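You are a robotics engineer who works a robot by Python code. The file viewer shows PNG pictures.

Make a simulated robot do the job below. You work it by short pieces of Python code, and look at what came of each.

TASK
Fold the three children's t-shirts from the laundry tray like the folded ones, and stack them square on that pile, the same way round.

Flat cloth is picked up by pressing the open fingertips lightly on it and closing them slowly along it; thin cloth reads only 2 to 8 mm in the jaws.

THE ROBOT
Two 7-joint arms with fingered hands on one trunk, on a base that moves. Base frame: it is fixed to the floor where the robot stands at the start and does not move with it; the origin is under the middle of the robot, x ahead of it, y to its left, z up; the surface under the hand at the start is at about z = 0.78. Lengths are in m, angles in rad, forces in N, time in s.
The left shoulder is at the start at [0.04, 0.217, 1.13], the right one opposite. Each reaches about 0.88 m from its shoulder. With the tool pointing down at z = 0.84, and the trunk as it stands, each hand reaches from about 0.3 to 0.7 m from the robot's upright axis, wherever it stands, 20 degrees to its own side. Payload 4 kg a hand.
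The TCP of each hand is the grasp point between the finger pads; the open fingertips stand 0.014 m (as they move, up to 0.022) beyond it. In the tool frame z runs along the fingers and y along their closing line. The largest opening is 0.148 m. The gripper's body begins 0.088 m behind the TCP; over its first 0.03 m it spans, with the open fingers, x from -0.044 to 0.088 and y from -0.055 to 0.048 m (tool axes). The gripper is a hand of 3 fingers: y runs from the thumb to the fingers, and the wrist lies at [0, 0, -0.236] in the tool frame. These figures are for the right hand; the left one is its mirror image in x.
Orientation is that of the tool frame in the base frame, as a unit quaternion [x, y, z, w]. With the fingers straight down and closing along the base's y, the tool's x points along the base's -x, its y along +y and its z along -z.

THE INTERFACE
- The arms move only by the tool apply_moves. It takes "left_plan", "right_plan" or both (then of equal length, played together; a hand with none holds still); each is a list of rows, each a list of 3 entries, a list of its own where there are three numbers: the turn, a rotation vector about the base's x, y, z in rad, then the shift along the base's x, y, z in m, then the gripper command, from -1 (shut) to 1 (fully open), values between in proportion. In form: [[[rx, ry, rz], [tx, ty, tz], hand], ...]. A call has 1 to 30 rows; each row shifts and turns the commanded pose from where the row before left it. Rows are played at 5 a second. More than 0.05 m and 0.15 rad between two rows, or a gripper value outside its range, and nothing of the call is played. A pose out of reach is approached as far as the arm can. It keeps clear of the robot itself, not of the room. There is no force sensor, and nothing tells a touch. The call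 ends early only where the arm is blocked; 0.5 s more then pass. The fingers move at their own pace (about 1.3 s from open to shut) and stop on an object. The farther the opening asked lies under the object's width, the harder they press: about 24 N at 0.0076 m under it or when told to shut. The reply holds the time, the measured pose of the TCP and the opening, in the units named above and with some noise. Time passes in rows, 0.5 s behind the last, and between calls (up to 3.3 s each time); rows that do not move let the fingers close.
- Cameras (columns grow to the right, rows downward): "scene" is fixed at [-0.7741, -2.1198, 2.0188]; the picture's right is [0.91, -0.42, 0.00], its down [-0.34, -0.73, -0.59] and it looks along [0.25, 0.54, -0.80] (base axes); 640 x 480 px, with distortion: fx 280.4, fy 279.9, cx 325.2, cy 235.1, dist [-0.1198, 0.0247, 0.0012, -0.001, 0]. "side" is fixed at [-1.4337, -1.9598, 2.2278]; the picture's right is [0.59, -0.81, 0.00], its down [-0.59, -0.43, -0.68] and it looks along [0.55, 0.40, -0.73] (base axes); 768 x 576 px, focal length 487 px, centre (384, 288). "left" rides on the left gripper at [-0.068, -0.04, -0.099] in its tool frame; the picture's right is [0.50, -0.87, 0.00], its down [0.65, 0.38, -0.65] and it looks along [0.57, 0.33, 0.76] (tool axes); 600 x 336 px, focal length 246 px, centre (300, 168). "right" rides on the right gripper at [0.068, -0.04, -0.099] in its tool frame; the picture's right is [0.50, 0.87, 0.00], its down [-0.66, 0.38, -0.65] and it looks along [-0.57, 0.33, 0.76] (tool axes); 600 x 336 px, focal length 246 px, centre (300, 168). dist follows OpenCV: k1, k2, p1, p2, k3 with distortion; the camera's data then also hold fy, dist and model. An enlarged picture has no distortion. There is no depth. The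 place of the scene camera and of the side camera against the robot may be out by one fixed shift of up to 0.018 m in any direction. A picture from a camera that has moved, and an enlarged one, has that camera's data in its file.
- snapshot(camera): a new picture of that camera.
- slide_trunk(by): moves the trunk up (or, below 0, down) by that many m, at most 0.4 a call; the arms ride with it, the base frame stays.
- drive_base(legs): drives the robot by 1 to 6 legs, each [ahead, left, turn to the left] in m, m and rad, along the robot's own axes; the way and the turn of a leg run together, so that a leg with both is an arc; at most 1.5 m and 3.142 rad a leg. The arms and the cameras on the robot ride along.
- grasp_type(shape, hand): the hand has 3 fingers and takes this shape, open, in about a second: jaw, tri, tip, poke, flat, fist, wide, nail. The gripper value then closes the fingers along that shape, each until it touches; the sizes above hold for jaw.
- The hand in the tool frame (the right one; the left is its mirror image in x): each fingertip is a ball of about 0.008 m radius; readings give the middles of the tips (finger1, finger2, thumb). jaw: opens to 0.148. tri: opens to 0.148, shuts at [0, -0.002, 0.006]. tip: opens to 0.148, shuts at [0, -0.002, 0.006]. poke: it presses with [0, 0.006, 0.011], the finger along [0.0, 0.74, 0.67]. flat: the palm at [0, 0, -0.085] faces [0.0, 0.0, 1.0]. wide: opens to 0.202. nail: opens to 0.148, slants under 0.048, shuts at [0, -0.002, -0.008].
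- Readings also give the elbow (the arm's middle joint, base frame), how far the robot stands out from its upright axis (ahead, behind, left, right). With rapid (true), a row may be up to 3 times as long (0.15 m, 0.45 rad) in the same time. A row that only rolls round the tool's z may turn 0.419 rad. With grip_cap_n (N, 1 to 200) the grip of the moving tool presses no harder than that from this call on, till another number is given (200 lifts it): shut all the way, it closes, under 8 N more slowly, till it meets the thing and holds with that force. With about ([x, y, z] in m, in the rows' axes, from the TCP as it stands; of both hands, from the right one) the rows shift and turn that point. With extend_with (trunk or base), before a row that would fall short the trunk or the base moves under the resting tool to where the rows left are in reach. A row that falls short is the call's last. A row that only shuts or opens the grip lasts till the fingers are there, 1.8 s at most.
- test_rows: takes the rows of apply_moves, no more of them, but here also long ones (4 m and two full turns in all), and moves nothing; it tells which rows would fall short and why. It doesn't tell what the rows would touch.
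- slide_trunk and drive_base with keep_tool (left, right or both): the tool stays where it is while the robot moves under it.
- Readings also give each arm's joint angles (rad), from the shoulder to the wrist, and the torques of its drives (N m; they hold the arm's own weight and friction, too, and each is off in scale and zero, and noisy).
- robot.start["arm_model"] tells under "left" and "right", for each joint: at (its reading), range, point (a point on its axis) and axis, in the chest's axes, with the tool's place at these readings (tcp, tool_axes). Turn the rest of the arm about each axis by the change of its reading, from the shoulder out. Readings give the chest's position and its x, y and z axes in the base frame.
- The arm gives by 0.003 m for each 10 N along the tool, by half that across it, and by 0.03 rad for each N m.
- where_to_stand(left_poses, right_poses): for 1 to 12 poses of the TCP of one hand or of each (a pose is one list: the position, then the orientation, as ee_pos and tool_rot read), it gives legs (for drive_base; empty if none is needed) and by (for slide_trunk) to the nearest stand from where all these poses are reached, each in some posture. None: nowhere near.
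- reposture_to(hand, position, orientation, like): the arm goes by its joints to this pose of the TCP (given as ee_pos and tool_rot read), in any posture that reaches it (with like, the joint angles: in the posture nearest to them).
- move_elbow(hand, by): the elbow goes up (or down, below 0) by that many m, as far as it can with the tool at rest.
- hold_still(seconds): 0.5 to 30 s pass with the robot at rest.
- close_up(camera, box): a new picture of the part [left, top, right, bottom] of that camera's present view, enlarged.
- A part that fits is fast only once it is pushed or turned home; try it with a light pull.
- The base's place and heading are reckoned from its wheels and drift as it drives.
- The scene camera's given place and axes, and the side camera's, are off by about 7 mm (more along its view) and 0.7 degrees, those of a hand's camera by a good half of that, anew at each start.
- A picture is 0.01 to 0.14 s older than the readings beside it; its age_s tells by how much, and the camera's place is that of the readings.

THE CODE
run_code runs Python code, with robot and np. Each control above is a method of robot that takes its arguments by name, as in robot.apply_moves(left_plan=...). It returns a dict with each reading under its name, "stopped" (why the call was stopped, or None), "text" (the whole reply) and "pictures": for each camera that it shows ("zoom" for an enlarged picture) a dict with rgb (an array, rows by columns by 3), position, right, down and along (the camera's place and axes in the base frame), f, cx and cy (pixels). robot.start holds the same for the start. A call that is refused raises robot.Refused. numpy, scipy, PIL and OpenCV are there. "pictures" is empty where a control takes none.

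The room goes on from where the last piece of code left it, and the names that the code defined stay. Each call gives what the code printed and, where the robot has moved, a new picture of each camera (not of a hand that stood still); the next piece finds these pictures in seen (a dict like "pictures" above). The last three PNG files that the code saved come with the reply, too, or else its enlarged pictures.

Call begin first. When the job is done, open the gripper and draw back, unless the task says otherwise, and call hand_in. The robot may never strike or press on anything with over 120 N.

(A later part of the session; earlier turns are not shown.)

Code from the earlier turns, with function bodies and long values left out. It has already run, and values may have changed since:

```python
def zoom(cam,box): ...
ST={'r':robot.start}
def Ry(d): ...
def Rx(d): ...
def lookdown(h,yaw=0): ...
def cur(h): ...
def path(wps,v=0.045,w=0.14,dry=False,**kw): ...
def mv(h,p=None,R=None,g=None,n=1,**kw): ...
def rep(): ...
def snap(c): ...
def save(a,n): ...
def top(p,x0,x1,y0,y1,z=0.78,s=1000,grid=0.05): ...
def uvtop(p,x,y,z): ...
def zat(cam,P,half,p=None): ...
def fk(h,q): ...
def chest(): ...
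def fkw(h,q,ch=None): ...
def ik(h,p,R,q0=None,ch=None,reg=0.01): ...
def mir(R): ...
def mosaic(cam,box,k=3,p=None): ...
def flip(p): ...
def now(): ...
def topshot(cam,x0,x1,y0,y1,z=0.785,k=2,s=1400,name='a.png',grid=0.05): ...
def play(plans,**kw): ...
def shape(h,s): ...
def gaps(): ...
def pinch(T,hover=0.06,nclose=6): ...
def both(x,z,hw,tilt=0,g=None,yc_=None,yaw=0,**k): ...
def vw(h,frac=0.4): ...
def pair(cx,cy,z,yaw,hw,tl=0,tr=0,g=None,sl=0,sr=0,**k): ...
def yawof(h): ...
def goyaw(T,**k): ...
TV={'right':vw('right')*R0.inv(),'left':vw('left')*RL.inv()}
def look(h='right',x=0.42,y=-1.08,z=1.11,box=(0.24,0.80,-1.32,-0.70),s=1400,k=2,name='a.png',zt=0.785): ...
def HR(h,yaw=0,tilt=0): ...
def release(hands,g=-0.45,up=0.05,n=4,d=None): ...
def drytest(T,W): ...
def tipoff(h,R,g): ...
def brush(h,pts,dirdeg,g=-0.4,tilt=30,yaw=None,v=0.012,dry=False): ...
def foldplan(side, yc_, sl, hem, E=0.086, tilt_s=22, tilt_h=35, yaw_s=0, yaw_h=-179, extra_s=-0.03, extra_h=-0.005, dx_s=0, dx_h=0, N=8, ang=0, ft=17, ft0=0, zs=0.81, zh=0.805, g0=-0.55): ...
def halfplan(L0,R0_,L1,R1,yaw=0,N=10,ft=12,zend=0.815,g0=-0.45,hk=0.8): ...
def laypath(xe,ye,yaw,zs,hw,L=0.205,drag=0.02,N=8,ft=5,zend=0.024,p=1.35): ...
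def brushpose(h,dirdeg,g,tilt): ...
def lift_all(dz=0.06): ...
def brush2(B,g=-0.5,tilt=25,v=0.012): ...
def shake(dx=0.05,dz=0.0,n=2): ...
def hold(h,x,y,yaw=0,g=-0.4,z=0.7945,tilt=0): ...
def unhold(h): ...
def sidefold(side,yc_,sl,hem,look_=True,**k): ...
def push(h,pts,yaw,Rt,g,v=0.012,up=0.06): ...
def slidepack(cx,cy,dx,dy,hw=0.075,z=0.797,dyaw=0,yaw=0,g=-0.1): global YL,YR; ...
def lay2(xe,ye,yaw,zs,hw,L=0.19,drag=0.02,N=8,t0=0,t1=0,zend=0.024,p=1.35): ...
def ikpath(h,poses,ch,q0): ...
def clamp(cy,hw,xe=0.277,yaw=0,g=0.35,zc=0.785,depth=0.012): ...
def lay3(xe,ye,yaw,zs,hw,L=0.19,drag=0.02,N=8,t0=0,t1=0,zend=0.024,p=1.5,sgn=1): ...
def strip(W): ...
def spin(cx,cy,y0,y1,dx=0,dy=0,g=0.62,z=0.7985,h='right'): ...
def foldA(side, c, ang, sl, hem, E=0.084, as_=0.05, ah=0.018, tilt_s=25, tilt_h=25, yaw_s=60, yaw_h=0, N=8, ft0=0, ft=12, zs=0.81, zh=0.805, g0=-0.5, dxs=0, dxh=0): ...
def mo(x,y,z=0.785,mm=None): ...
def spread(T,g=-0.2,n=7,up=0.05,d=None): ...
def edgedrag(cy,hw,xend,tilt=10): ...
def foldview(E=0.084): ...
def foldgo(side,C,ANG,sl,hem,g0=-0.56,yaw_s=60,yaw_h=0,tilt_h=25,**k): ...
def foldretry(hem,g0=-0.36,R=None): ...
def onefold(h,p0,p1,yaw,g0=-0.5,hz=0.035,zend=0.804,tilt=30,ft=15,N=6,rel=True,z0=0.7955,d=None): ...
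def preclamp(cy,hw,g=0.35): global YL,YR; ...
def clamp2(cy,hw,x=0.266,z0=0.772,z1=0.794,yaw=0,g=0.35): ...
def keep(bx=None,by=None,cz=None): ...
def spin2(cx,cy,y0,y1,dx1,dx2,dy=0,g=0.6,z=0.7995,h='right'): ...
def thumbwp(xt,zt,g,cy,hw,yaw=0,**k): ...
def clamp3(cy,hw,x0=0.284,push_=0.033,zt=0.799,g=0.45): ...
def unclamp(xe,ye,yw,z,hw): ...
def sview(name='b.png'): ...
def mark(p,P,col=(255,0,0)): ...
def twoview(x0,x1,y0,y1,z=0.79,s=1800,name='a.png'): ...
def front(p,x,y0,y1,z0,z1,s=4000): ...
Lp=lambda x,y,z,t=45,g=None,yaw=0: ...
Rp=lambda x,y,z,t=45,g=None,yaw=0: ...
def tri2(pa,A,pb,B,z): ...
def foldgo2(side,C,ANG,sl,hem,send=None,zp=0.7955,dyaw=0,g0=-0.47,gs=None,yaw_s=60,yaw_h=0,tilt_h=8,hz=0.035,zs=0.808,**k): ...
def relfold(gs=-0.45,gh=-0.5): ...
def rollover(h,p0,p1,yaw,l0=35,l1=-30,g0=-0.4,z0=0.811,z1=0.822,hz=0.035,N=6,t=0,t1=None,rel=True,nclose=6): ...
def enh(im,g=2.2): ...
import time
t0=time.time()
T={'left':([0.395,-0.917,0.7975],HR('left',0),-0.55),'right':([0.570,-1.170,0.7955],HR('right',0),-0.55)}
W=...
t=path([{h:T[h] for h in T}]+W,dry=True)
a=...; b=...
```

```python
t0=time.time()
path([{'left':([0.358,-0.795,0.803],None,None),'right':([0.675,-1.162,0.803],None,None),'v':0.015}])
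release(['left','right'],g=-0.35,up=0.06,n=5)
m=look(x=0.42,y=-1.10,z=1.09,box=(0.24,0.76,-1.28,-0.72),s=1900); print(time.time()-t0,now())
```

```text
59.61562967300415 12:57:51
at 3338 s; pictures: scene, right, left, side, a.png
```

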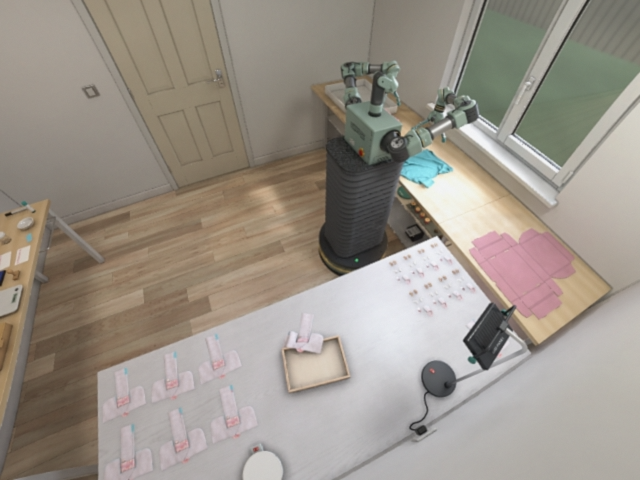

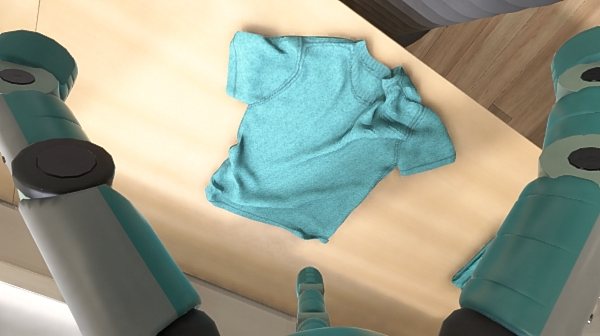

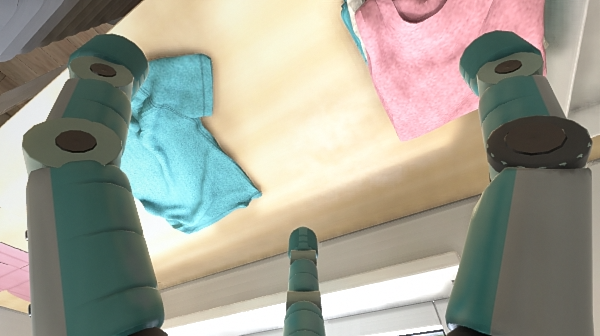

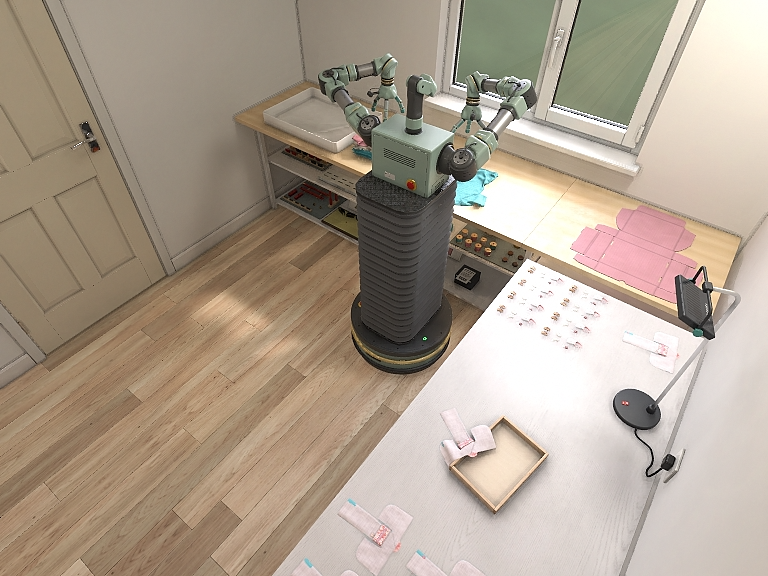

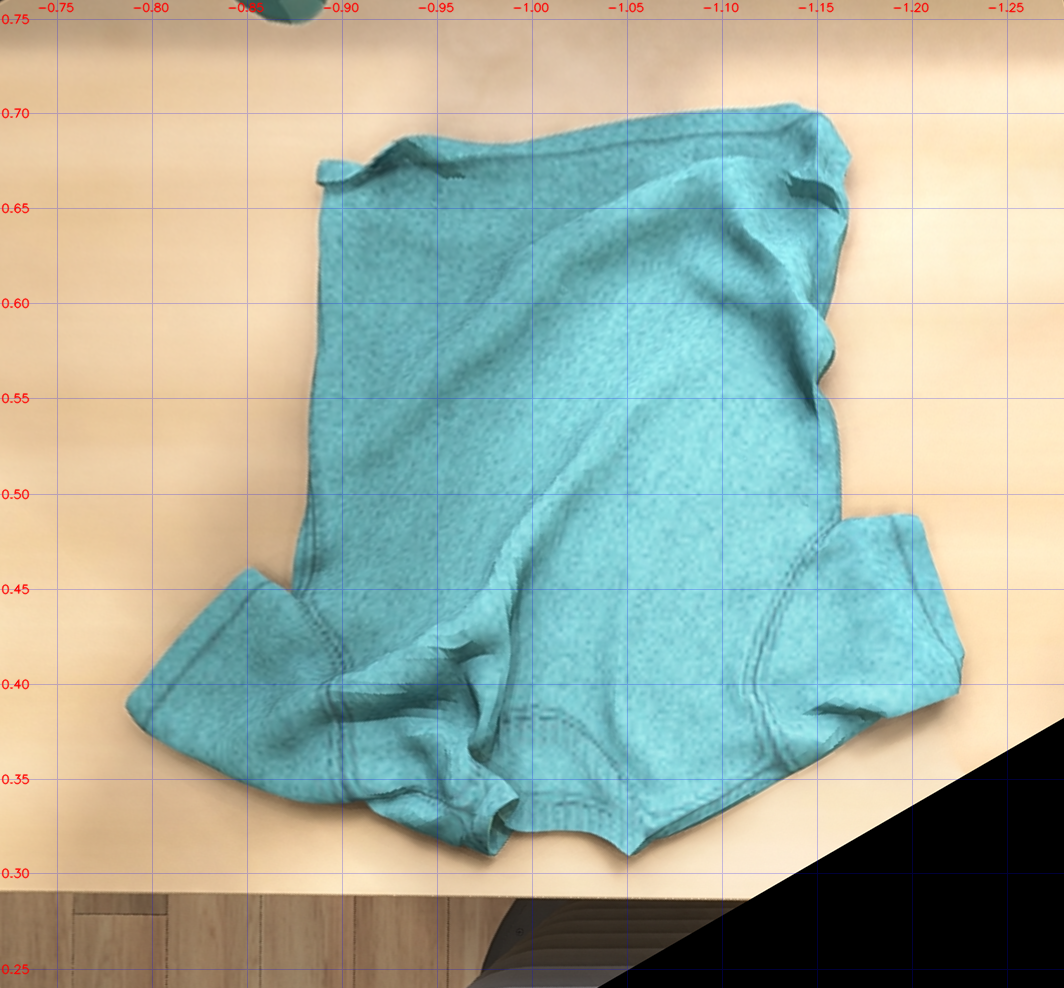

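```python
t0=time.time()
shape('right','jaw')
goyaw({'left':([0.357,-0.905,0.89],0,None,-0.55),'right':([0.374,-1.125,0.89],0,None,-0.55)})
T={'left':([0.357,-0.908,0.7955],HR('left',0),-0.55),'right':([0.372,-1.122,0.7955],HR('right',0),-0.55)}
W=[{'left':([0.35,-0.903,0.815],None,None),'right':([0.366,-1.122,0.815],None,None),'v':0.02},
   {'left':([0.315,-0.888,0.812],HR('left',0,-5),None),'right':([0.335,-1.124,0.812],HR('right',0,-5),None),'v':0.015},
   {'left':([0.305,-0.885,0.802],HR('left',0,-5),None),'right':([0.322,-1.124,0.802],HR('right',0,-5),None),'v':0.012}]
t=path([{h:T[h] for h in T}]+W,dry=True); print(t[:300])
if 'short' not in t:
    pinch(T,nclose=7); path(W); print(gaps())
    release(['left','right'],g=-0.4,up=0.06,n=5,d={'left':[0.005,0,0],'right':[0.005,0,0]})
    m=look(x=0.42,y=-1.10,z=1.09,box=(0.22,0.74,-1.28,-0.72),s=1900)
print(time.time()-t0,now())
```

```text
every row is in reach
left fingertips at the last pose, as now bent (base frame): [[0.283, -0.897, 0.796], [0.325, -0.897, 0.793], [0.304, -0.86, 0.795]]
right fingertips at the last pose, as now bent (base frame): [[0.299, -1.113, 0.8], [0.341, -1.113, 0.796], [0.32, -1.15, 0.798]]
pinch {'left': ([0.3566, -0.9087, 0.7955], 0.0186), 'right': ([0.3705, -1.1234, 0.7969], 0.0163)}
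(0.0176, 0.0163)
!! ['left hand out of reach, approached as far as the arm can: row 3 (row 3: joint 4 at its end (1 is at the shoulder); short by 0.009 m and 0.0 rad)']
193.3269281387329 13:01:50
at 3359 s; pictures: scene, right, side, a.png
```

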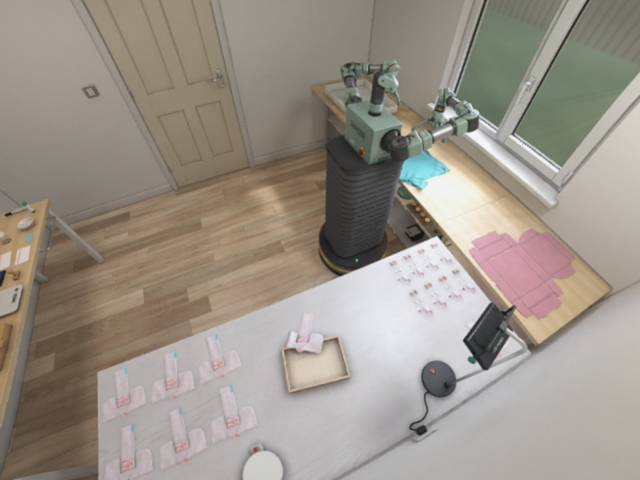

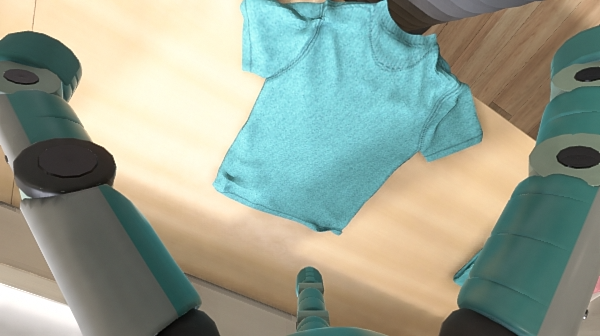

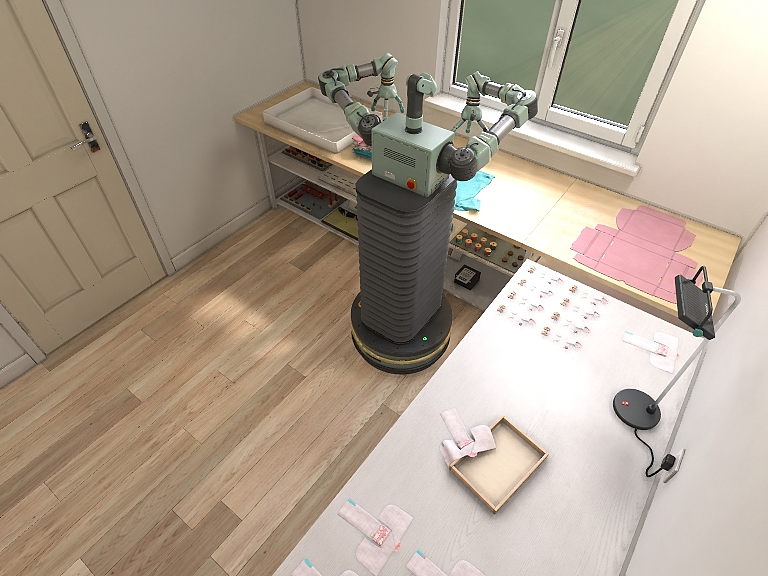

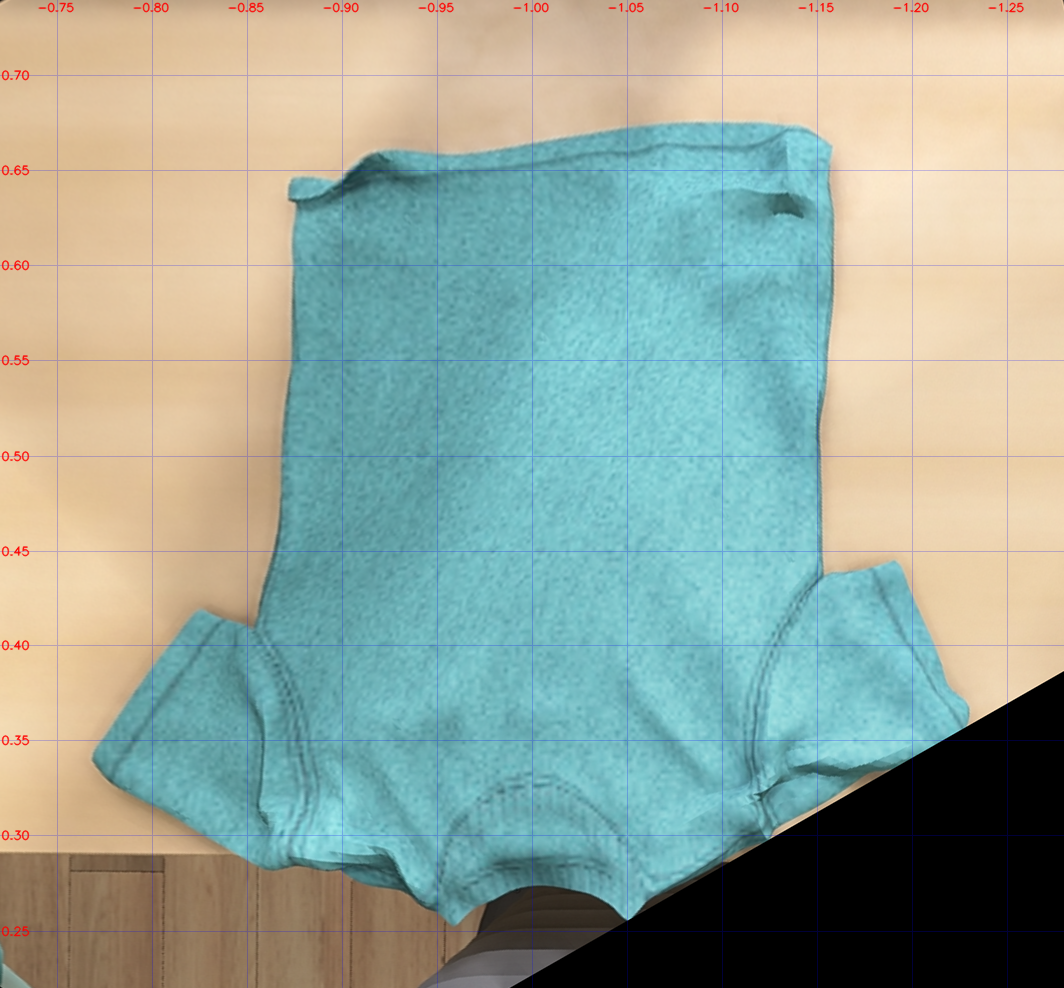

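```python
print(ST['r']['robot x, y, heading'],ST['r']['chest position'],ST['r']['left_ee_pos'])
z=zoom('right',[295,200,365,245]); save(z['rgb'],'a.png')
z=zoom('right',[200,150,270,205]); save(z['rgb'],'b.png')
z=zoom('scene',[410,140,455,185]); save(z['rgb'],'c.png')
```

```text
[0.0079, -1.0482, -0.007] [0.014, -1.0459, 1.2098] [0.4204, -0.6477, 1.0802]
at 3359 s; pictures: a.png, b.png, c.png
```

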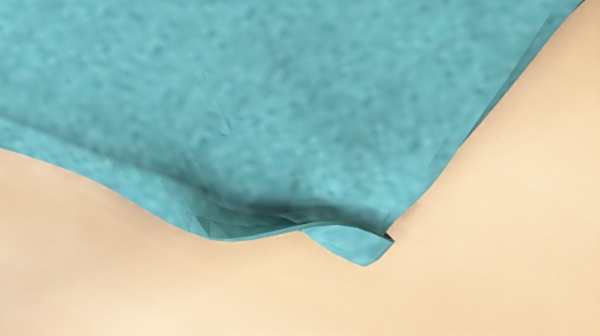

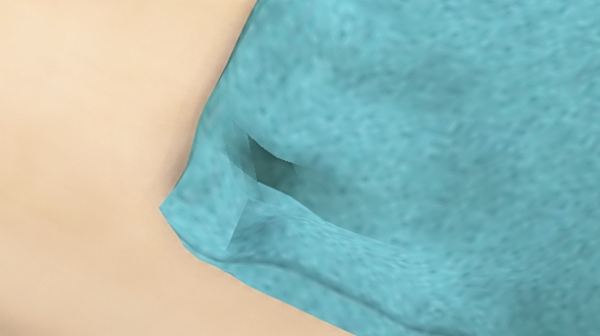

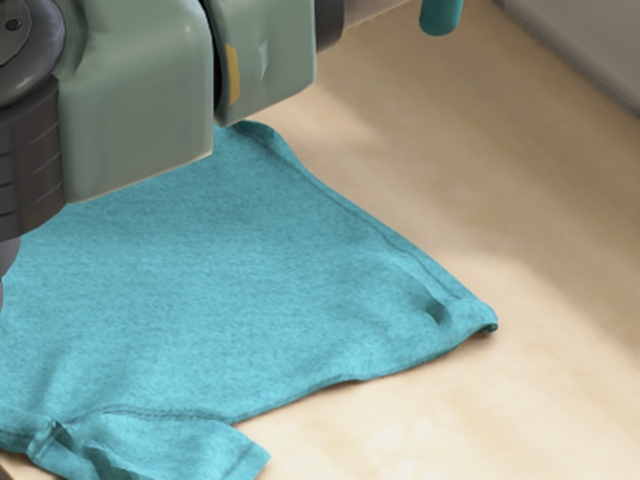

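```python
t0=time.time()
shape('right','jaw')
B={'left':([[0.615,-0.905,0.7865],[0.65,-0.897,0.7865],[0.685,-0.885,0.7865]],10),'right':([[0.63,-1.115,0.7865],[0.65,-1.14,0.7865],[0.675,-1.172,0.7865]],-50)}
D={h:brushpose(h,d,-0.5,4) for h,(pts,d) in B.items()}
print({h:(D[h][0],np.round(D[h][3],3)) for h in D})
t=path([{h:(np.array(B[h][0][i])-D[h][3],D[h][2],-0.5) for h in B} for i in (0,2)],dry=True,v=0.1,w=0.5); print(t[:400])
if 'short' not in t:
    brush2(B,g=-0.5,tilt=4,v=0.014)
    m=look(x=0.40,y=-1.10,z=1.11,box=(0.22,0.74,-1.28,-0.72),s=1900)
print(time.time()-t0,now())
```

```text
{'left': (-260, array([ 0.013,  0.002, -0.015])), 'right': (220, array([ 0.008, -0.01 , -0.015]))}
left hand would fall short: row 5, 6 (row 5: joint 5, 7 at its end (1 is at the shoulder); short by 0.053 m and 0.227 rad; the last pose is in reach with the trunk moved by -0.1 m; with extend_with the robot looks for a place from which the rows are in reach)
right hand would fall short: row 4, 5, 6 (row 4: joint 5, 7 at its end (1 is at the shoulder); short by 0.069 m and 0.489 rad; the last pose
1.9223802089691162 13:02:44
at 3360 s; pictures: scene, right, side
```

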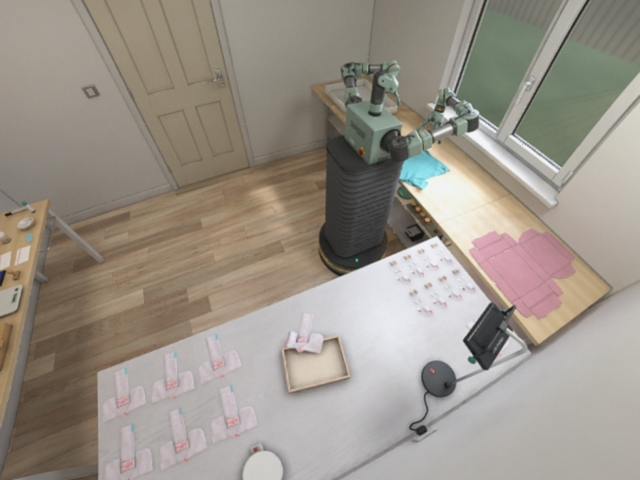

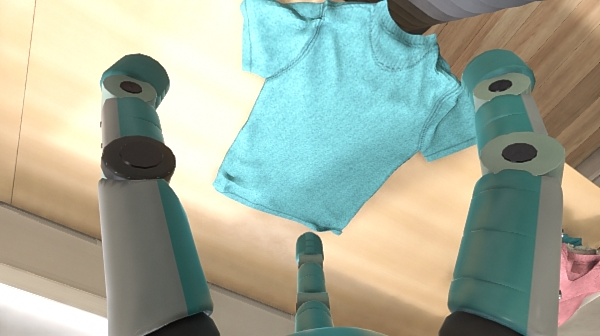

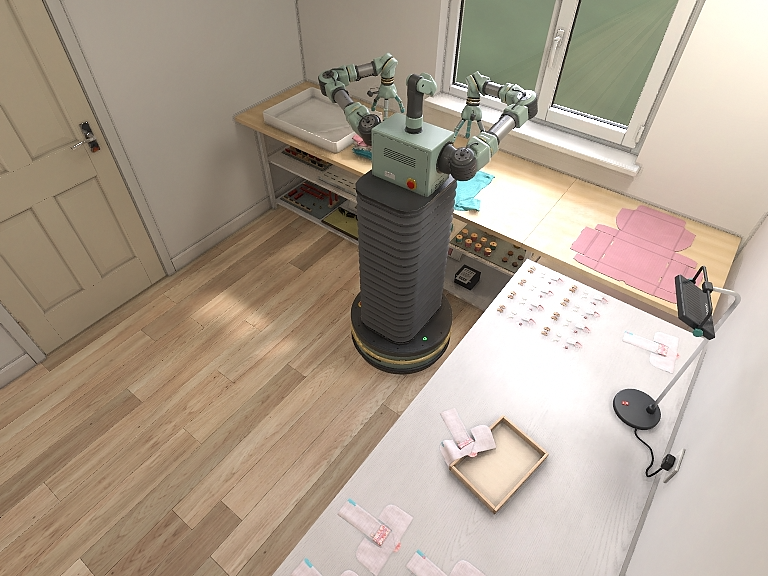

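```python
t0=time.time()
RLh,RRh=HR('left',0,8),HR('right',0,8); g=-0.85
print(np.round(tipoff('left',RLh,g),3))
W=[{'left':([0.605,-0.903,0.8015],RLh,g),'right':([0.625,-1.108,0.8015],RRh,g),'v':0.025},
   {'left':([0.645,-0.895,0.8015],RLh,g),'right':([0.645,-1.14,0.8015],RRh,g),'v':0.014},
   {'left':([0.682,-0.886,0.801],RLh,g),'right':([0.668,-1.172,0.801],RRh,g),'v':0.014},
   {'left':([0.675,-0.88,0.86],RLh,g),'right':([0.665,-1.175,0.86],RRh,g),'v':0.03}]
goyaw({'left':([0.60,-0.90,0.87],0,Ry(-8),g),'right':([0.62,-1.11,0.87],0,Ry(-8),g)})
t=path(W,dry=True); print(t[:300])
if 'short' not in t:
    path(W)
    m=look(x=0.39,y=-1.10,z=1.12,box=(0.22,0.74,-1.28,-0.72),s=1900)
print(time.time()-t0,now())
```

```text
[[ 0.012 -0.007 -0.004]
 [-0.011 -0.007 -0.008]
 [ 0.001  0.014 -0.006]]
every row is in reach
left fingertips at the last pose, as now bent (base frame): [[0.667, -0.882, 0.858], [0.679, -0.882, 0.859], [0.673, -0.869, 0.858]]
right fingertips at the last pose, as now bent (base frame): [[0.661, -1.173, 0.856], [0.673, -1.173, 0.858], [0.667, -1.188, 0.856]]
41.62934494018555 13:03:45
at 3371 s; pictures: scene, right, side, a.png
```

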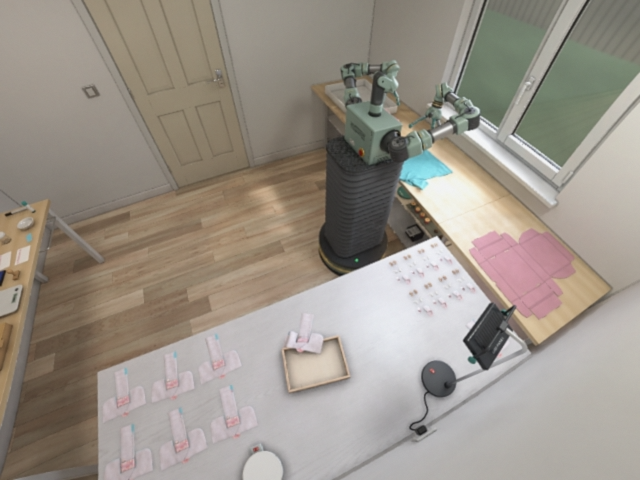

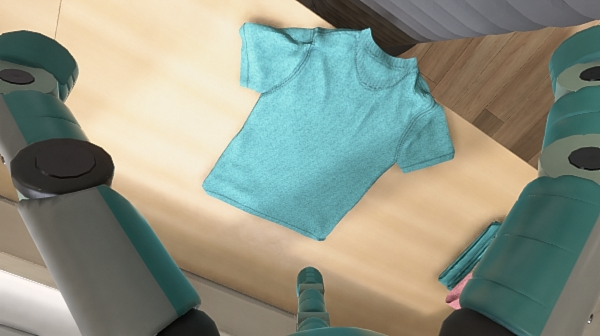

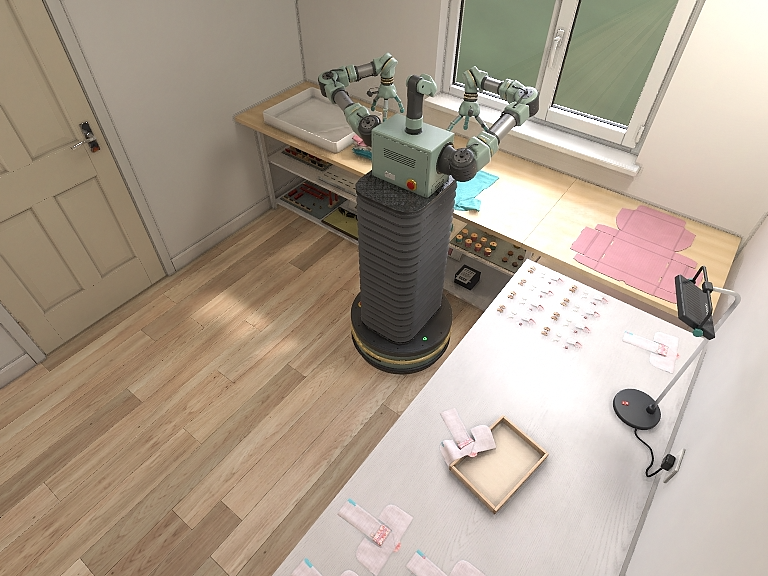

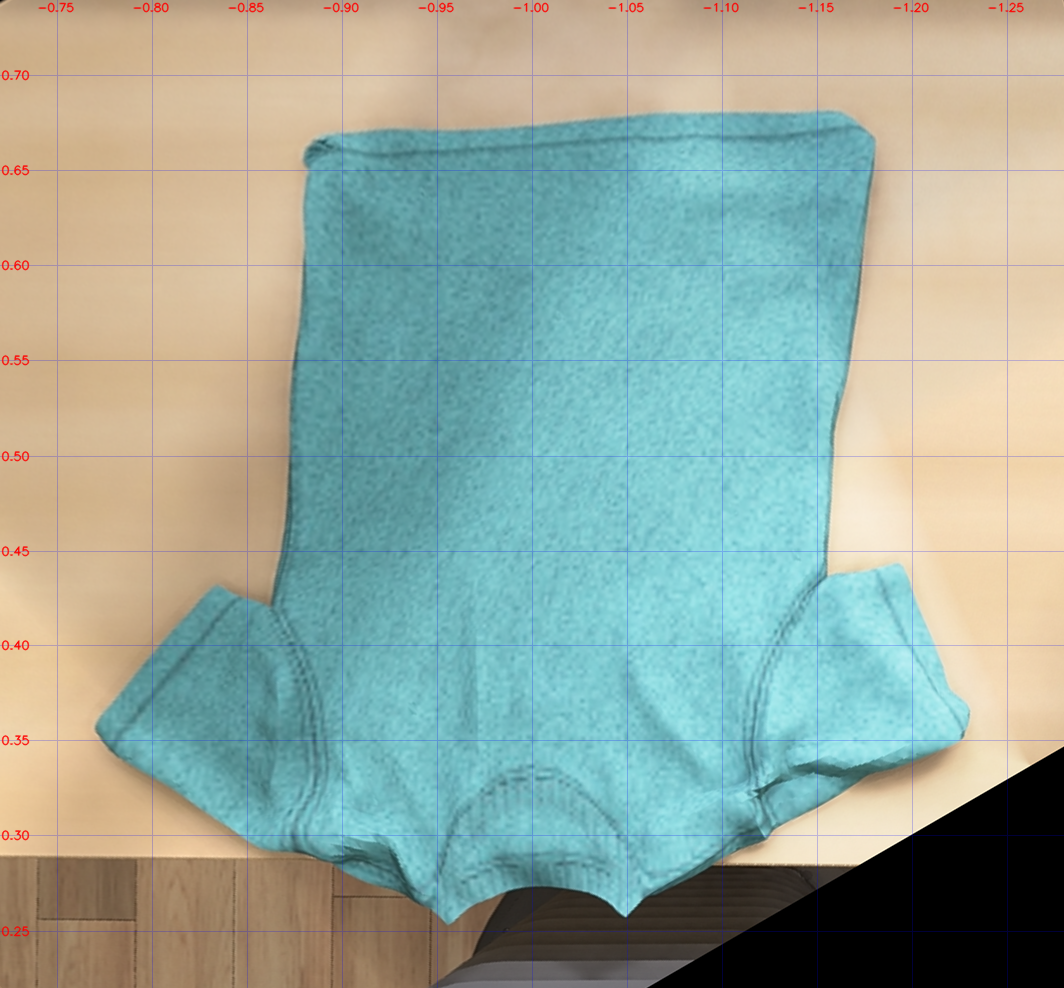

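```python
t0=time.time()
FT=10; C=np.array([0.5,-1.019]); ANG=-4.0
r=foldgo2(1,C,ANG,(0.383,-0.822),(0.646,-0.907),zp=0.7955,gs=-0.5,g0=-0.5,yaw_s=60,as_=0.04,ah=-0.005,zh=0.806,zs=0.816)
print(r is not None,time.time()-t0,now())
```

```text
pinch {'right': ([0.385, -0.8243, 0.7958], 0.017)}
pinch {'left': ([0.6436, -0.9069, 0.7956], 0.0162)}
(0.0161, 0.0157)
(0.0161, 0.0156) [ 0.371 -0.99   0.816] [ 0.64  -0.988  0.806]
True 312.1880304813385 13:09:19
at 3393 s; pictures: scene, right, left, side, a.png, c.png
```

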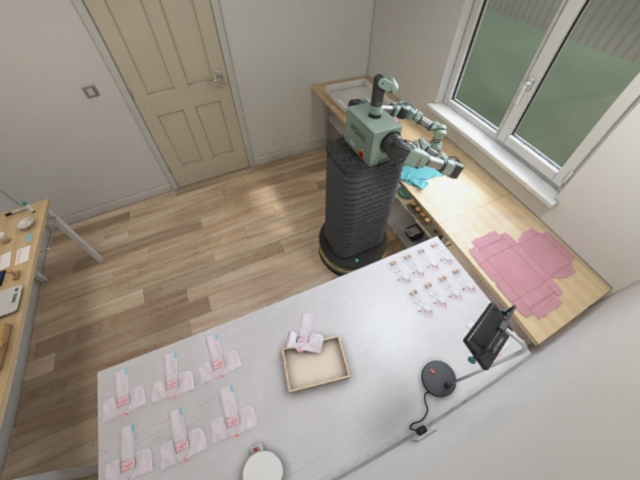

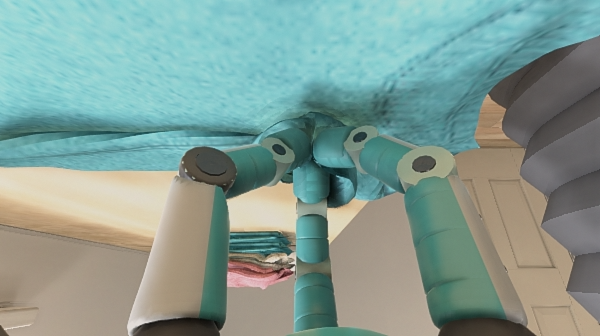

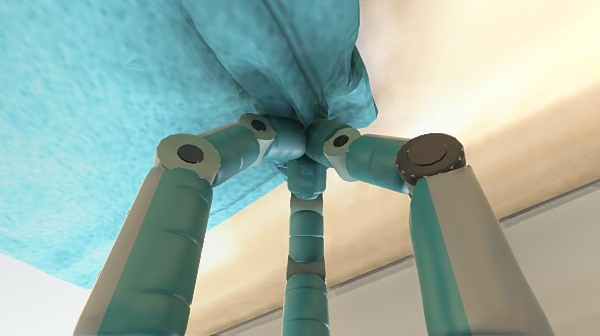

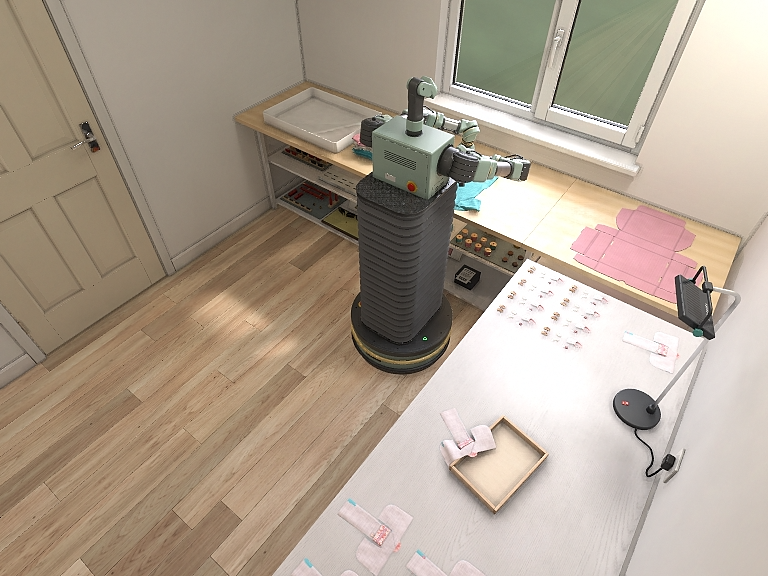

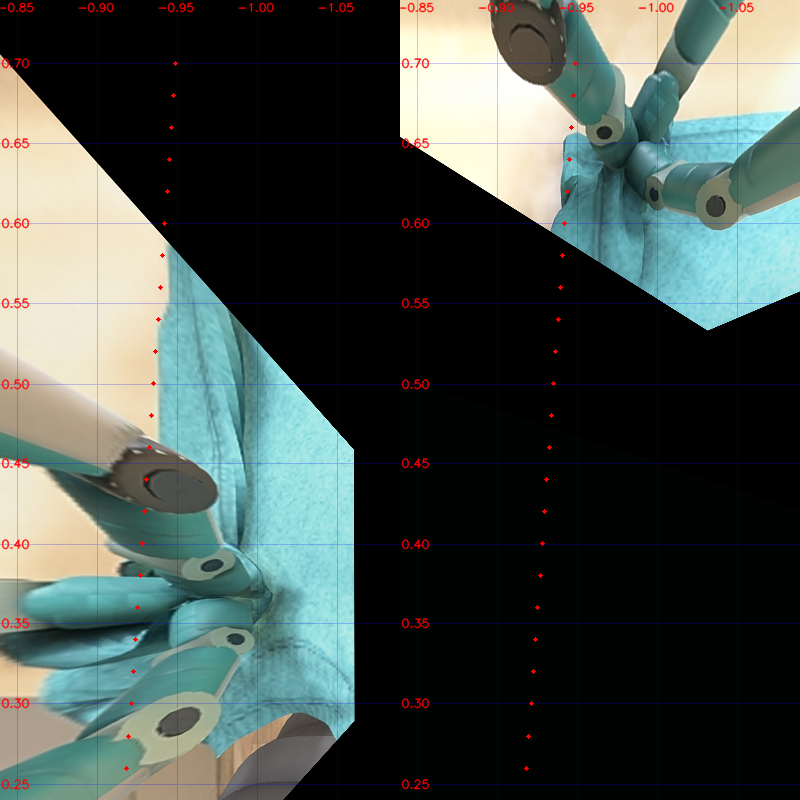

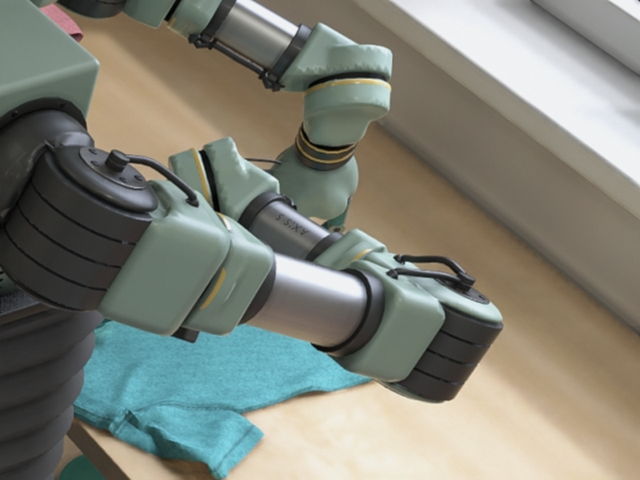

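```python
t0=time.time()
relfold()
m=look(x=0.39,y=-1.08,z=1.11,box=(0.22,0.74,-1.28,-0.80),s=1900)
print(time.time()-t0,now())
```

```text
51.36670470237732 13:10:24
at 3402 s; pictures: scene, right, left, side, a.png
```

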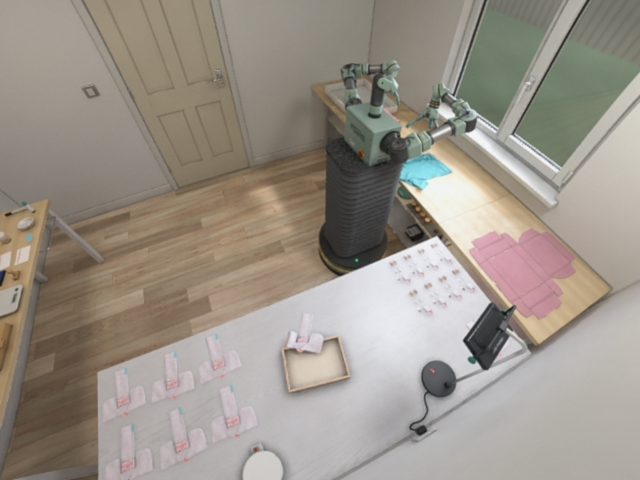

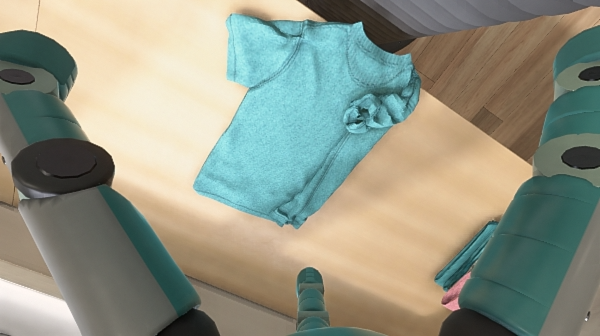

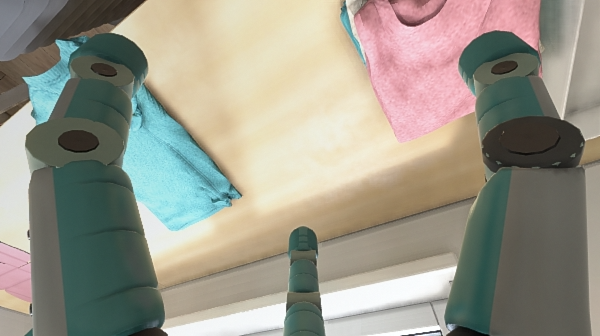

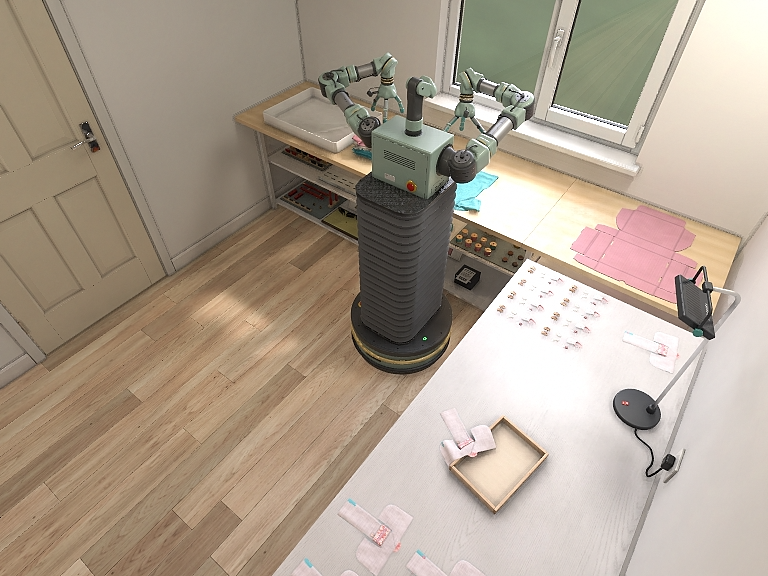

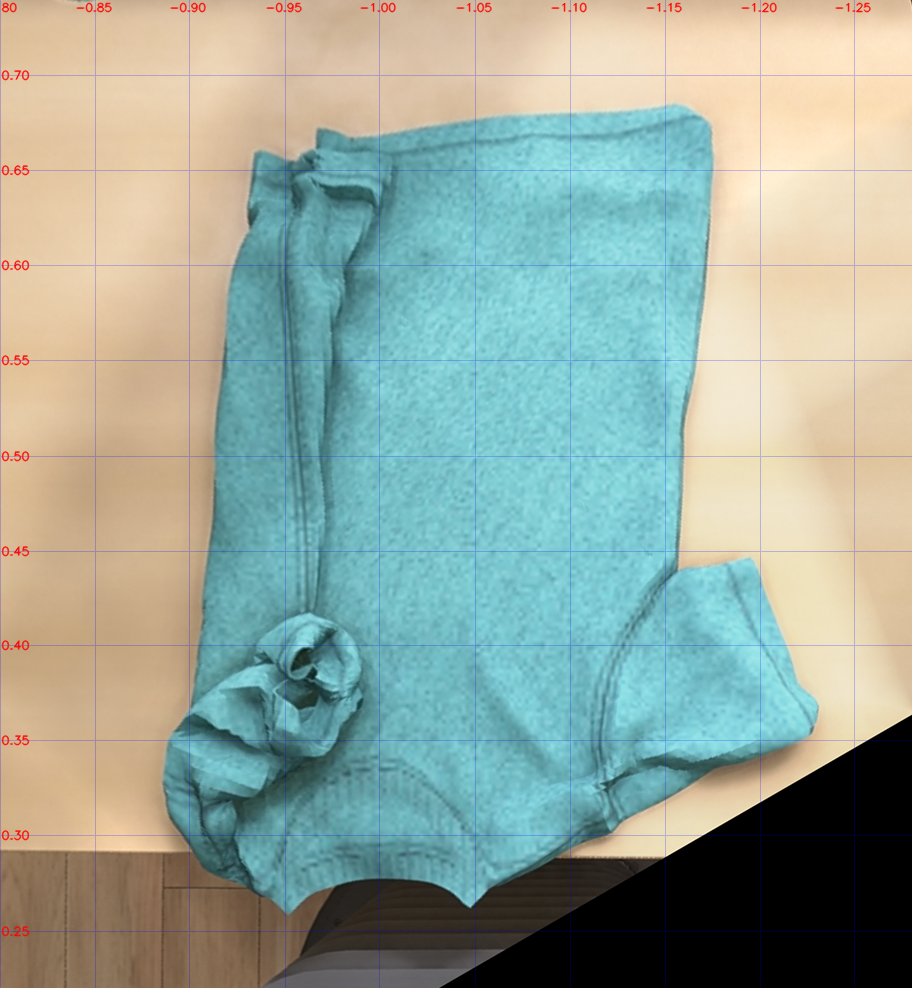

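```python
z=zoom('right',[330,55,435,145]); save(z['rgb'],'a.png'); Z1=z
z=zoom('scene',[398,150,432,184]); save(z['rgb'],'b.png'); Z2=z
z=zoom('right',[260,175,340,235]); save(z['rgb'],'c.png')
print(Z1['position'],Z1['rgb'].shape,Z2['rgb'].shape)
```

```text
[ 0.3518 -1.1035  1.2288] (336, 600, 3) (480, 640, 3)
at 3402 s; pictures: a.png, b.png, c.png
```

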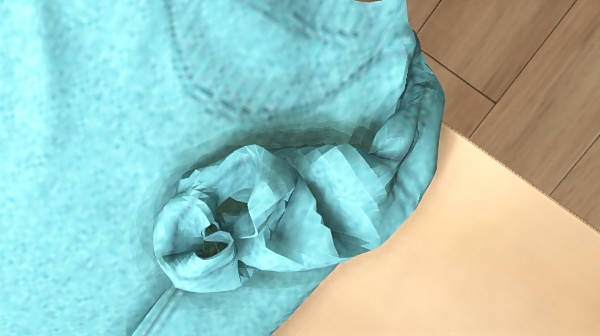

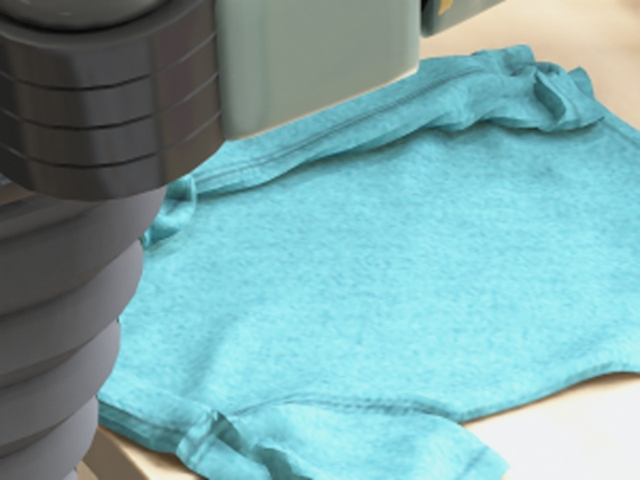

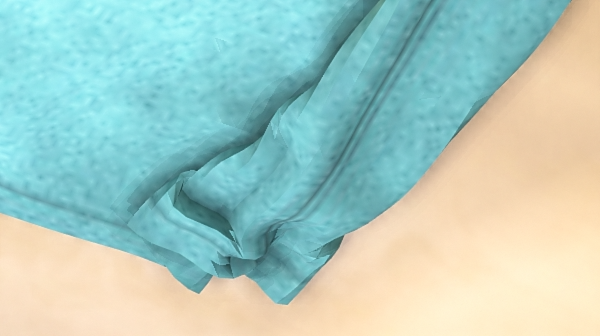

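```python
t0=time.time()
shape('right','jaw')
g=-0.35
goyaw({'right':([0.378,-0.975,0.89],0,None,g)})
T={'right':([0.378,-0.975,0.8075],HR('right',0),g)}
W=[{'right':([0.376,-0.985,0.822],Rx(15)*HR('right',0),None),'v':0.015},
   {'right':([0.368,-1.015,0.822],Rx(35)*HR('right',0),None),'v':0.015},
   {'right':([0.364,-1.033,0.815],Rx(45)*HR('right',0),None),'v':0.012}]
t=path([T]+W,dry=True); print(t[:200])
if 'short' not in t:
    pinch(T,nclose=6); 
    if gaps()[1]>0.004:
        path(W); print(gaps())
        a=snap('left'); b=snap('right')
        save(np.hstack([top(a,0.24,0.60,-1.10,-0.84,0.795,2000),top(b,0.24,0.60,-1.10,-0.84,0.795,2000)]),'a.png')
print(time.time()-t0,now())
```

```text
every row is in reach
right fingertips at the last pose, as now bent (base frame): [[0.338, -1.019, 0.822], [0.392, -1.019, 0.822], [0.365, -1.053, 0.788]]
pinch {'right': ([0.3796, -0.9763, 0.8088], 0.0165)}
(0.1476, 0.0142)
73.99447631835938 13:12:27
at 3413 s; pictures: scene, right, side, a.png
```

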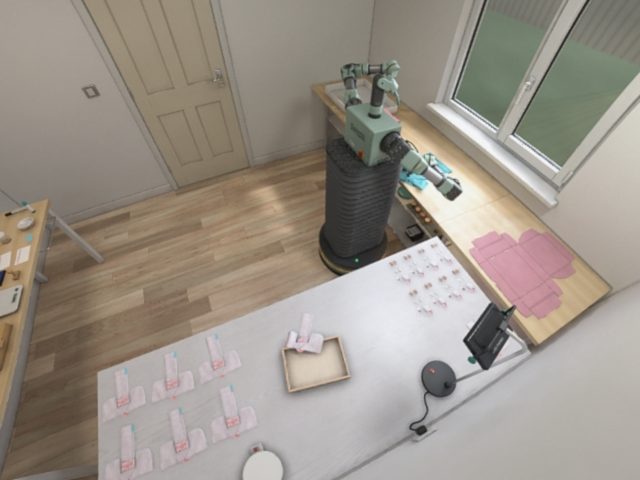

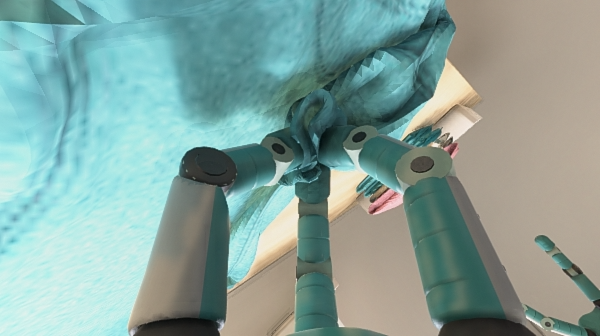

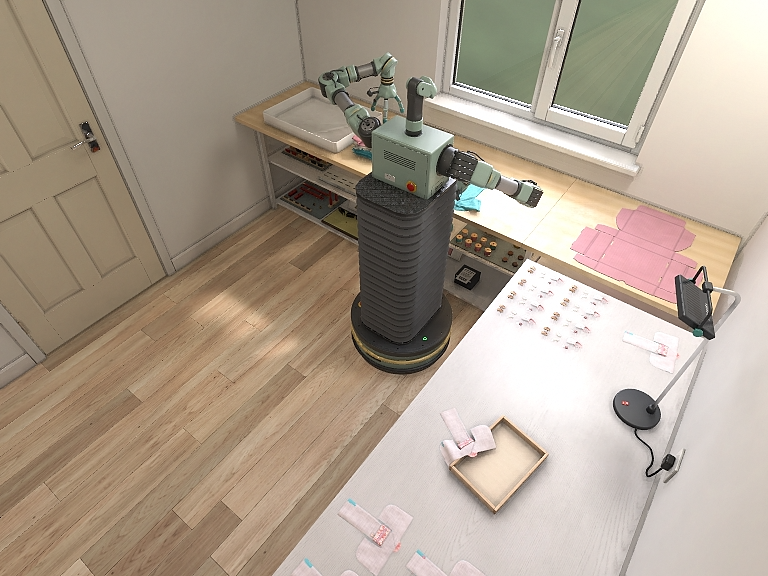

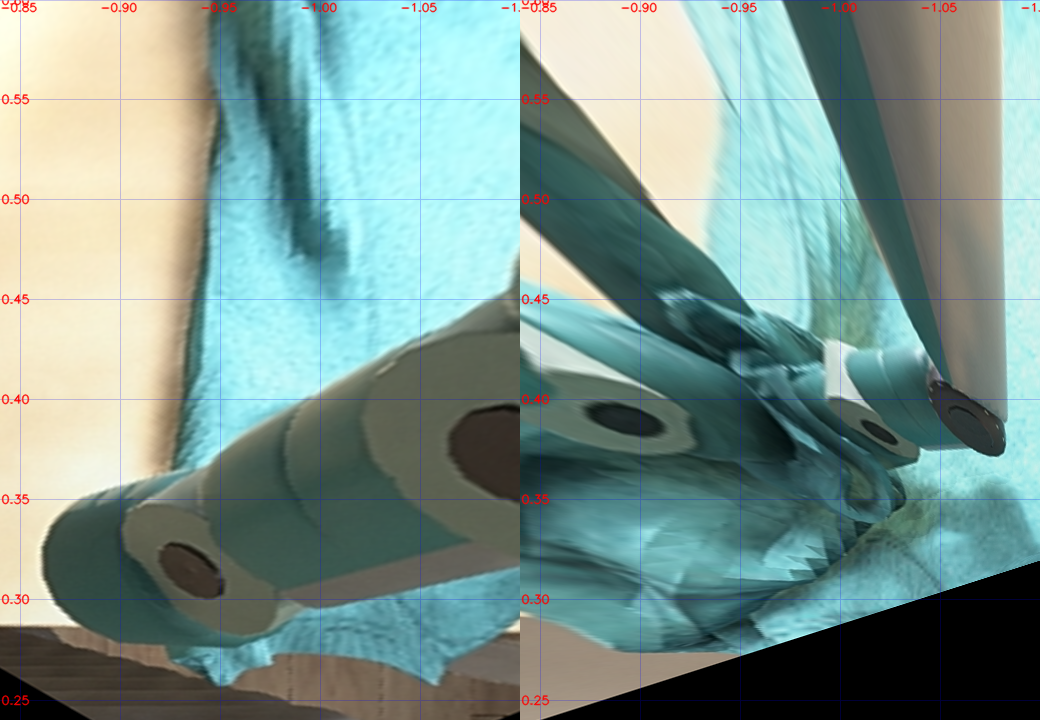

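```python
t0=time.time()
print(now(),ST['r']['right_ee_pos'],gaps())
p=cur('right')[0]
path([{'right':(p+[0,0,0.002],None,-0.55),'n':4},{'right':(p+[0,-0.025,0.012],None,None),'v':0.012},{'right':(p+[0.005,-0.05,0.06],None,None),'v':0.03},{'right':(p+[0.02,-0.06,0.14],Rx(20)*HR('right',0),None),'v':0.04}])
m=look(x=0.39,y=-1.08,z=1.11,box=(0.22,0.74,-1.28,-0.80),s=1900)
print(time.time()-t0,now())
```

```text
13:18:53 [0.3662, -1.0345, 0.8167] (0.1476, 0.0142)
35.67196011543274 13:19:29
at 3419 s; pictures: scene, right, side, a.png
```

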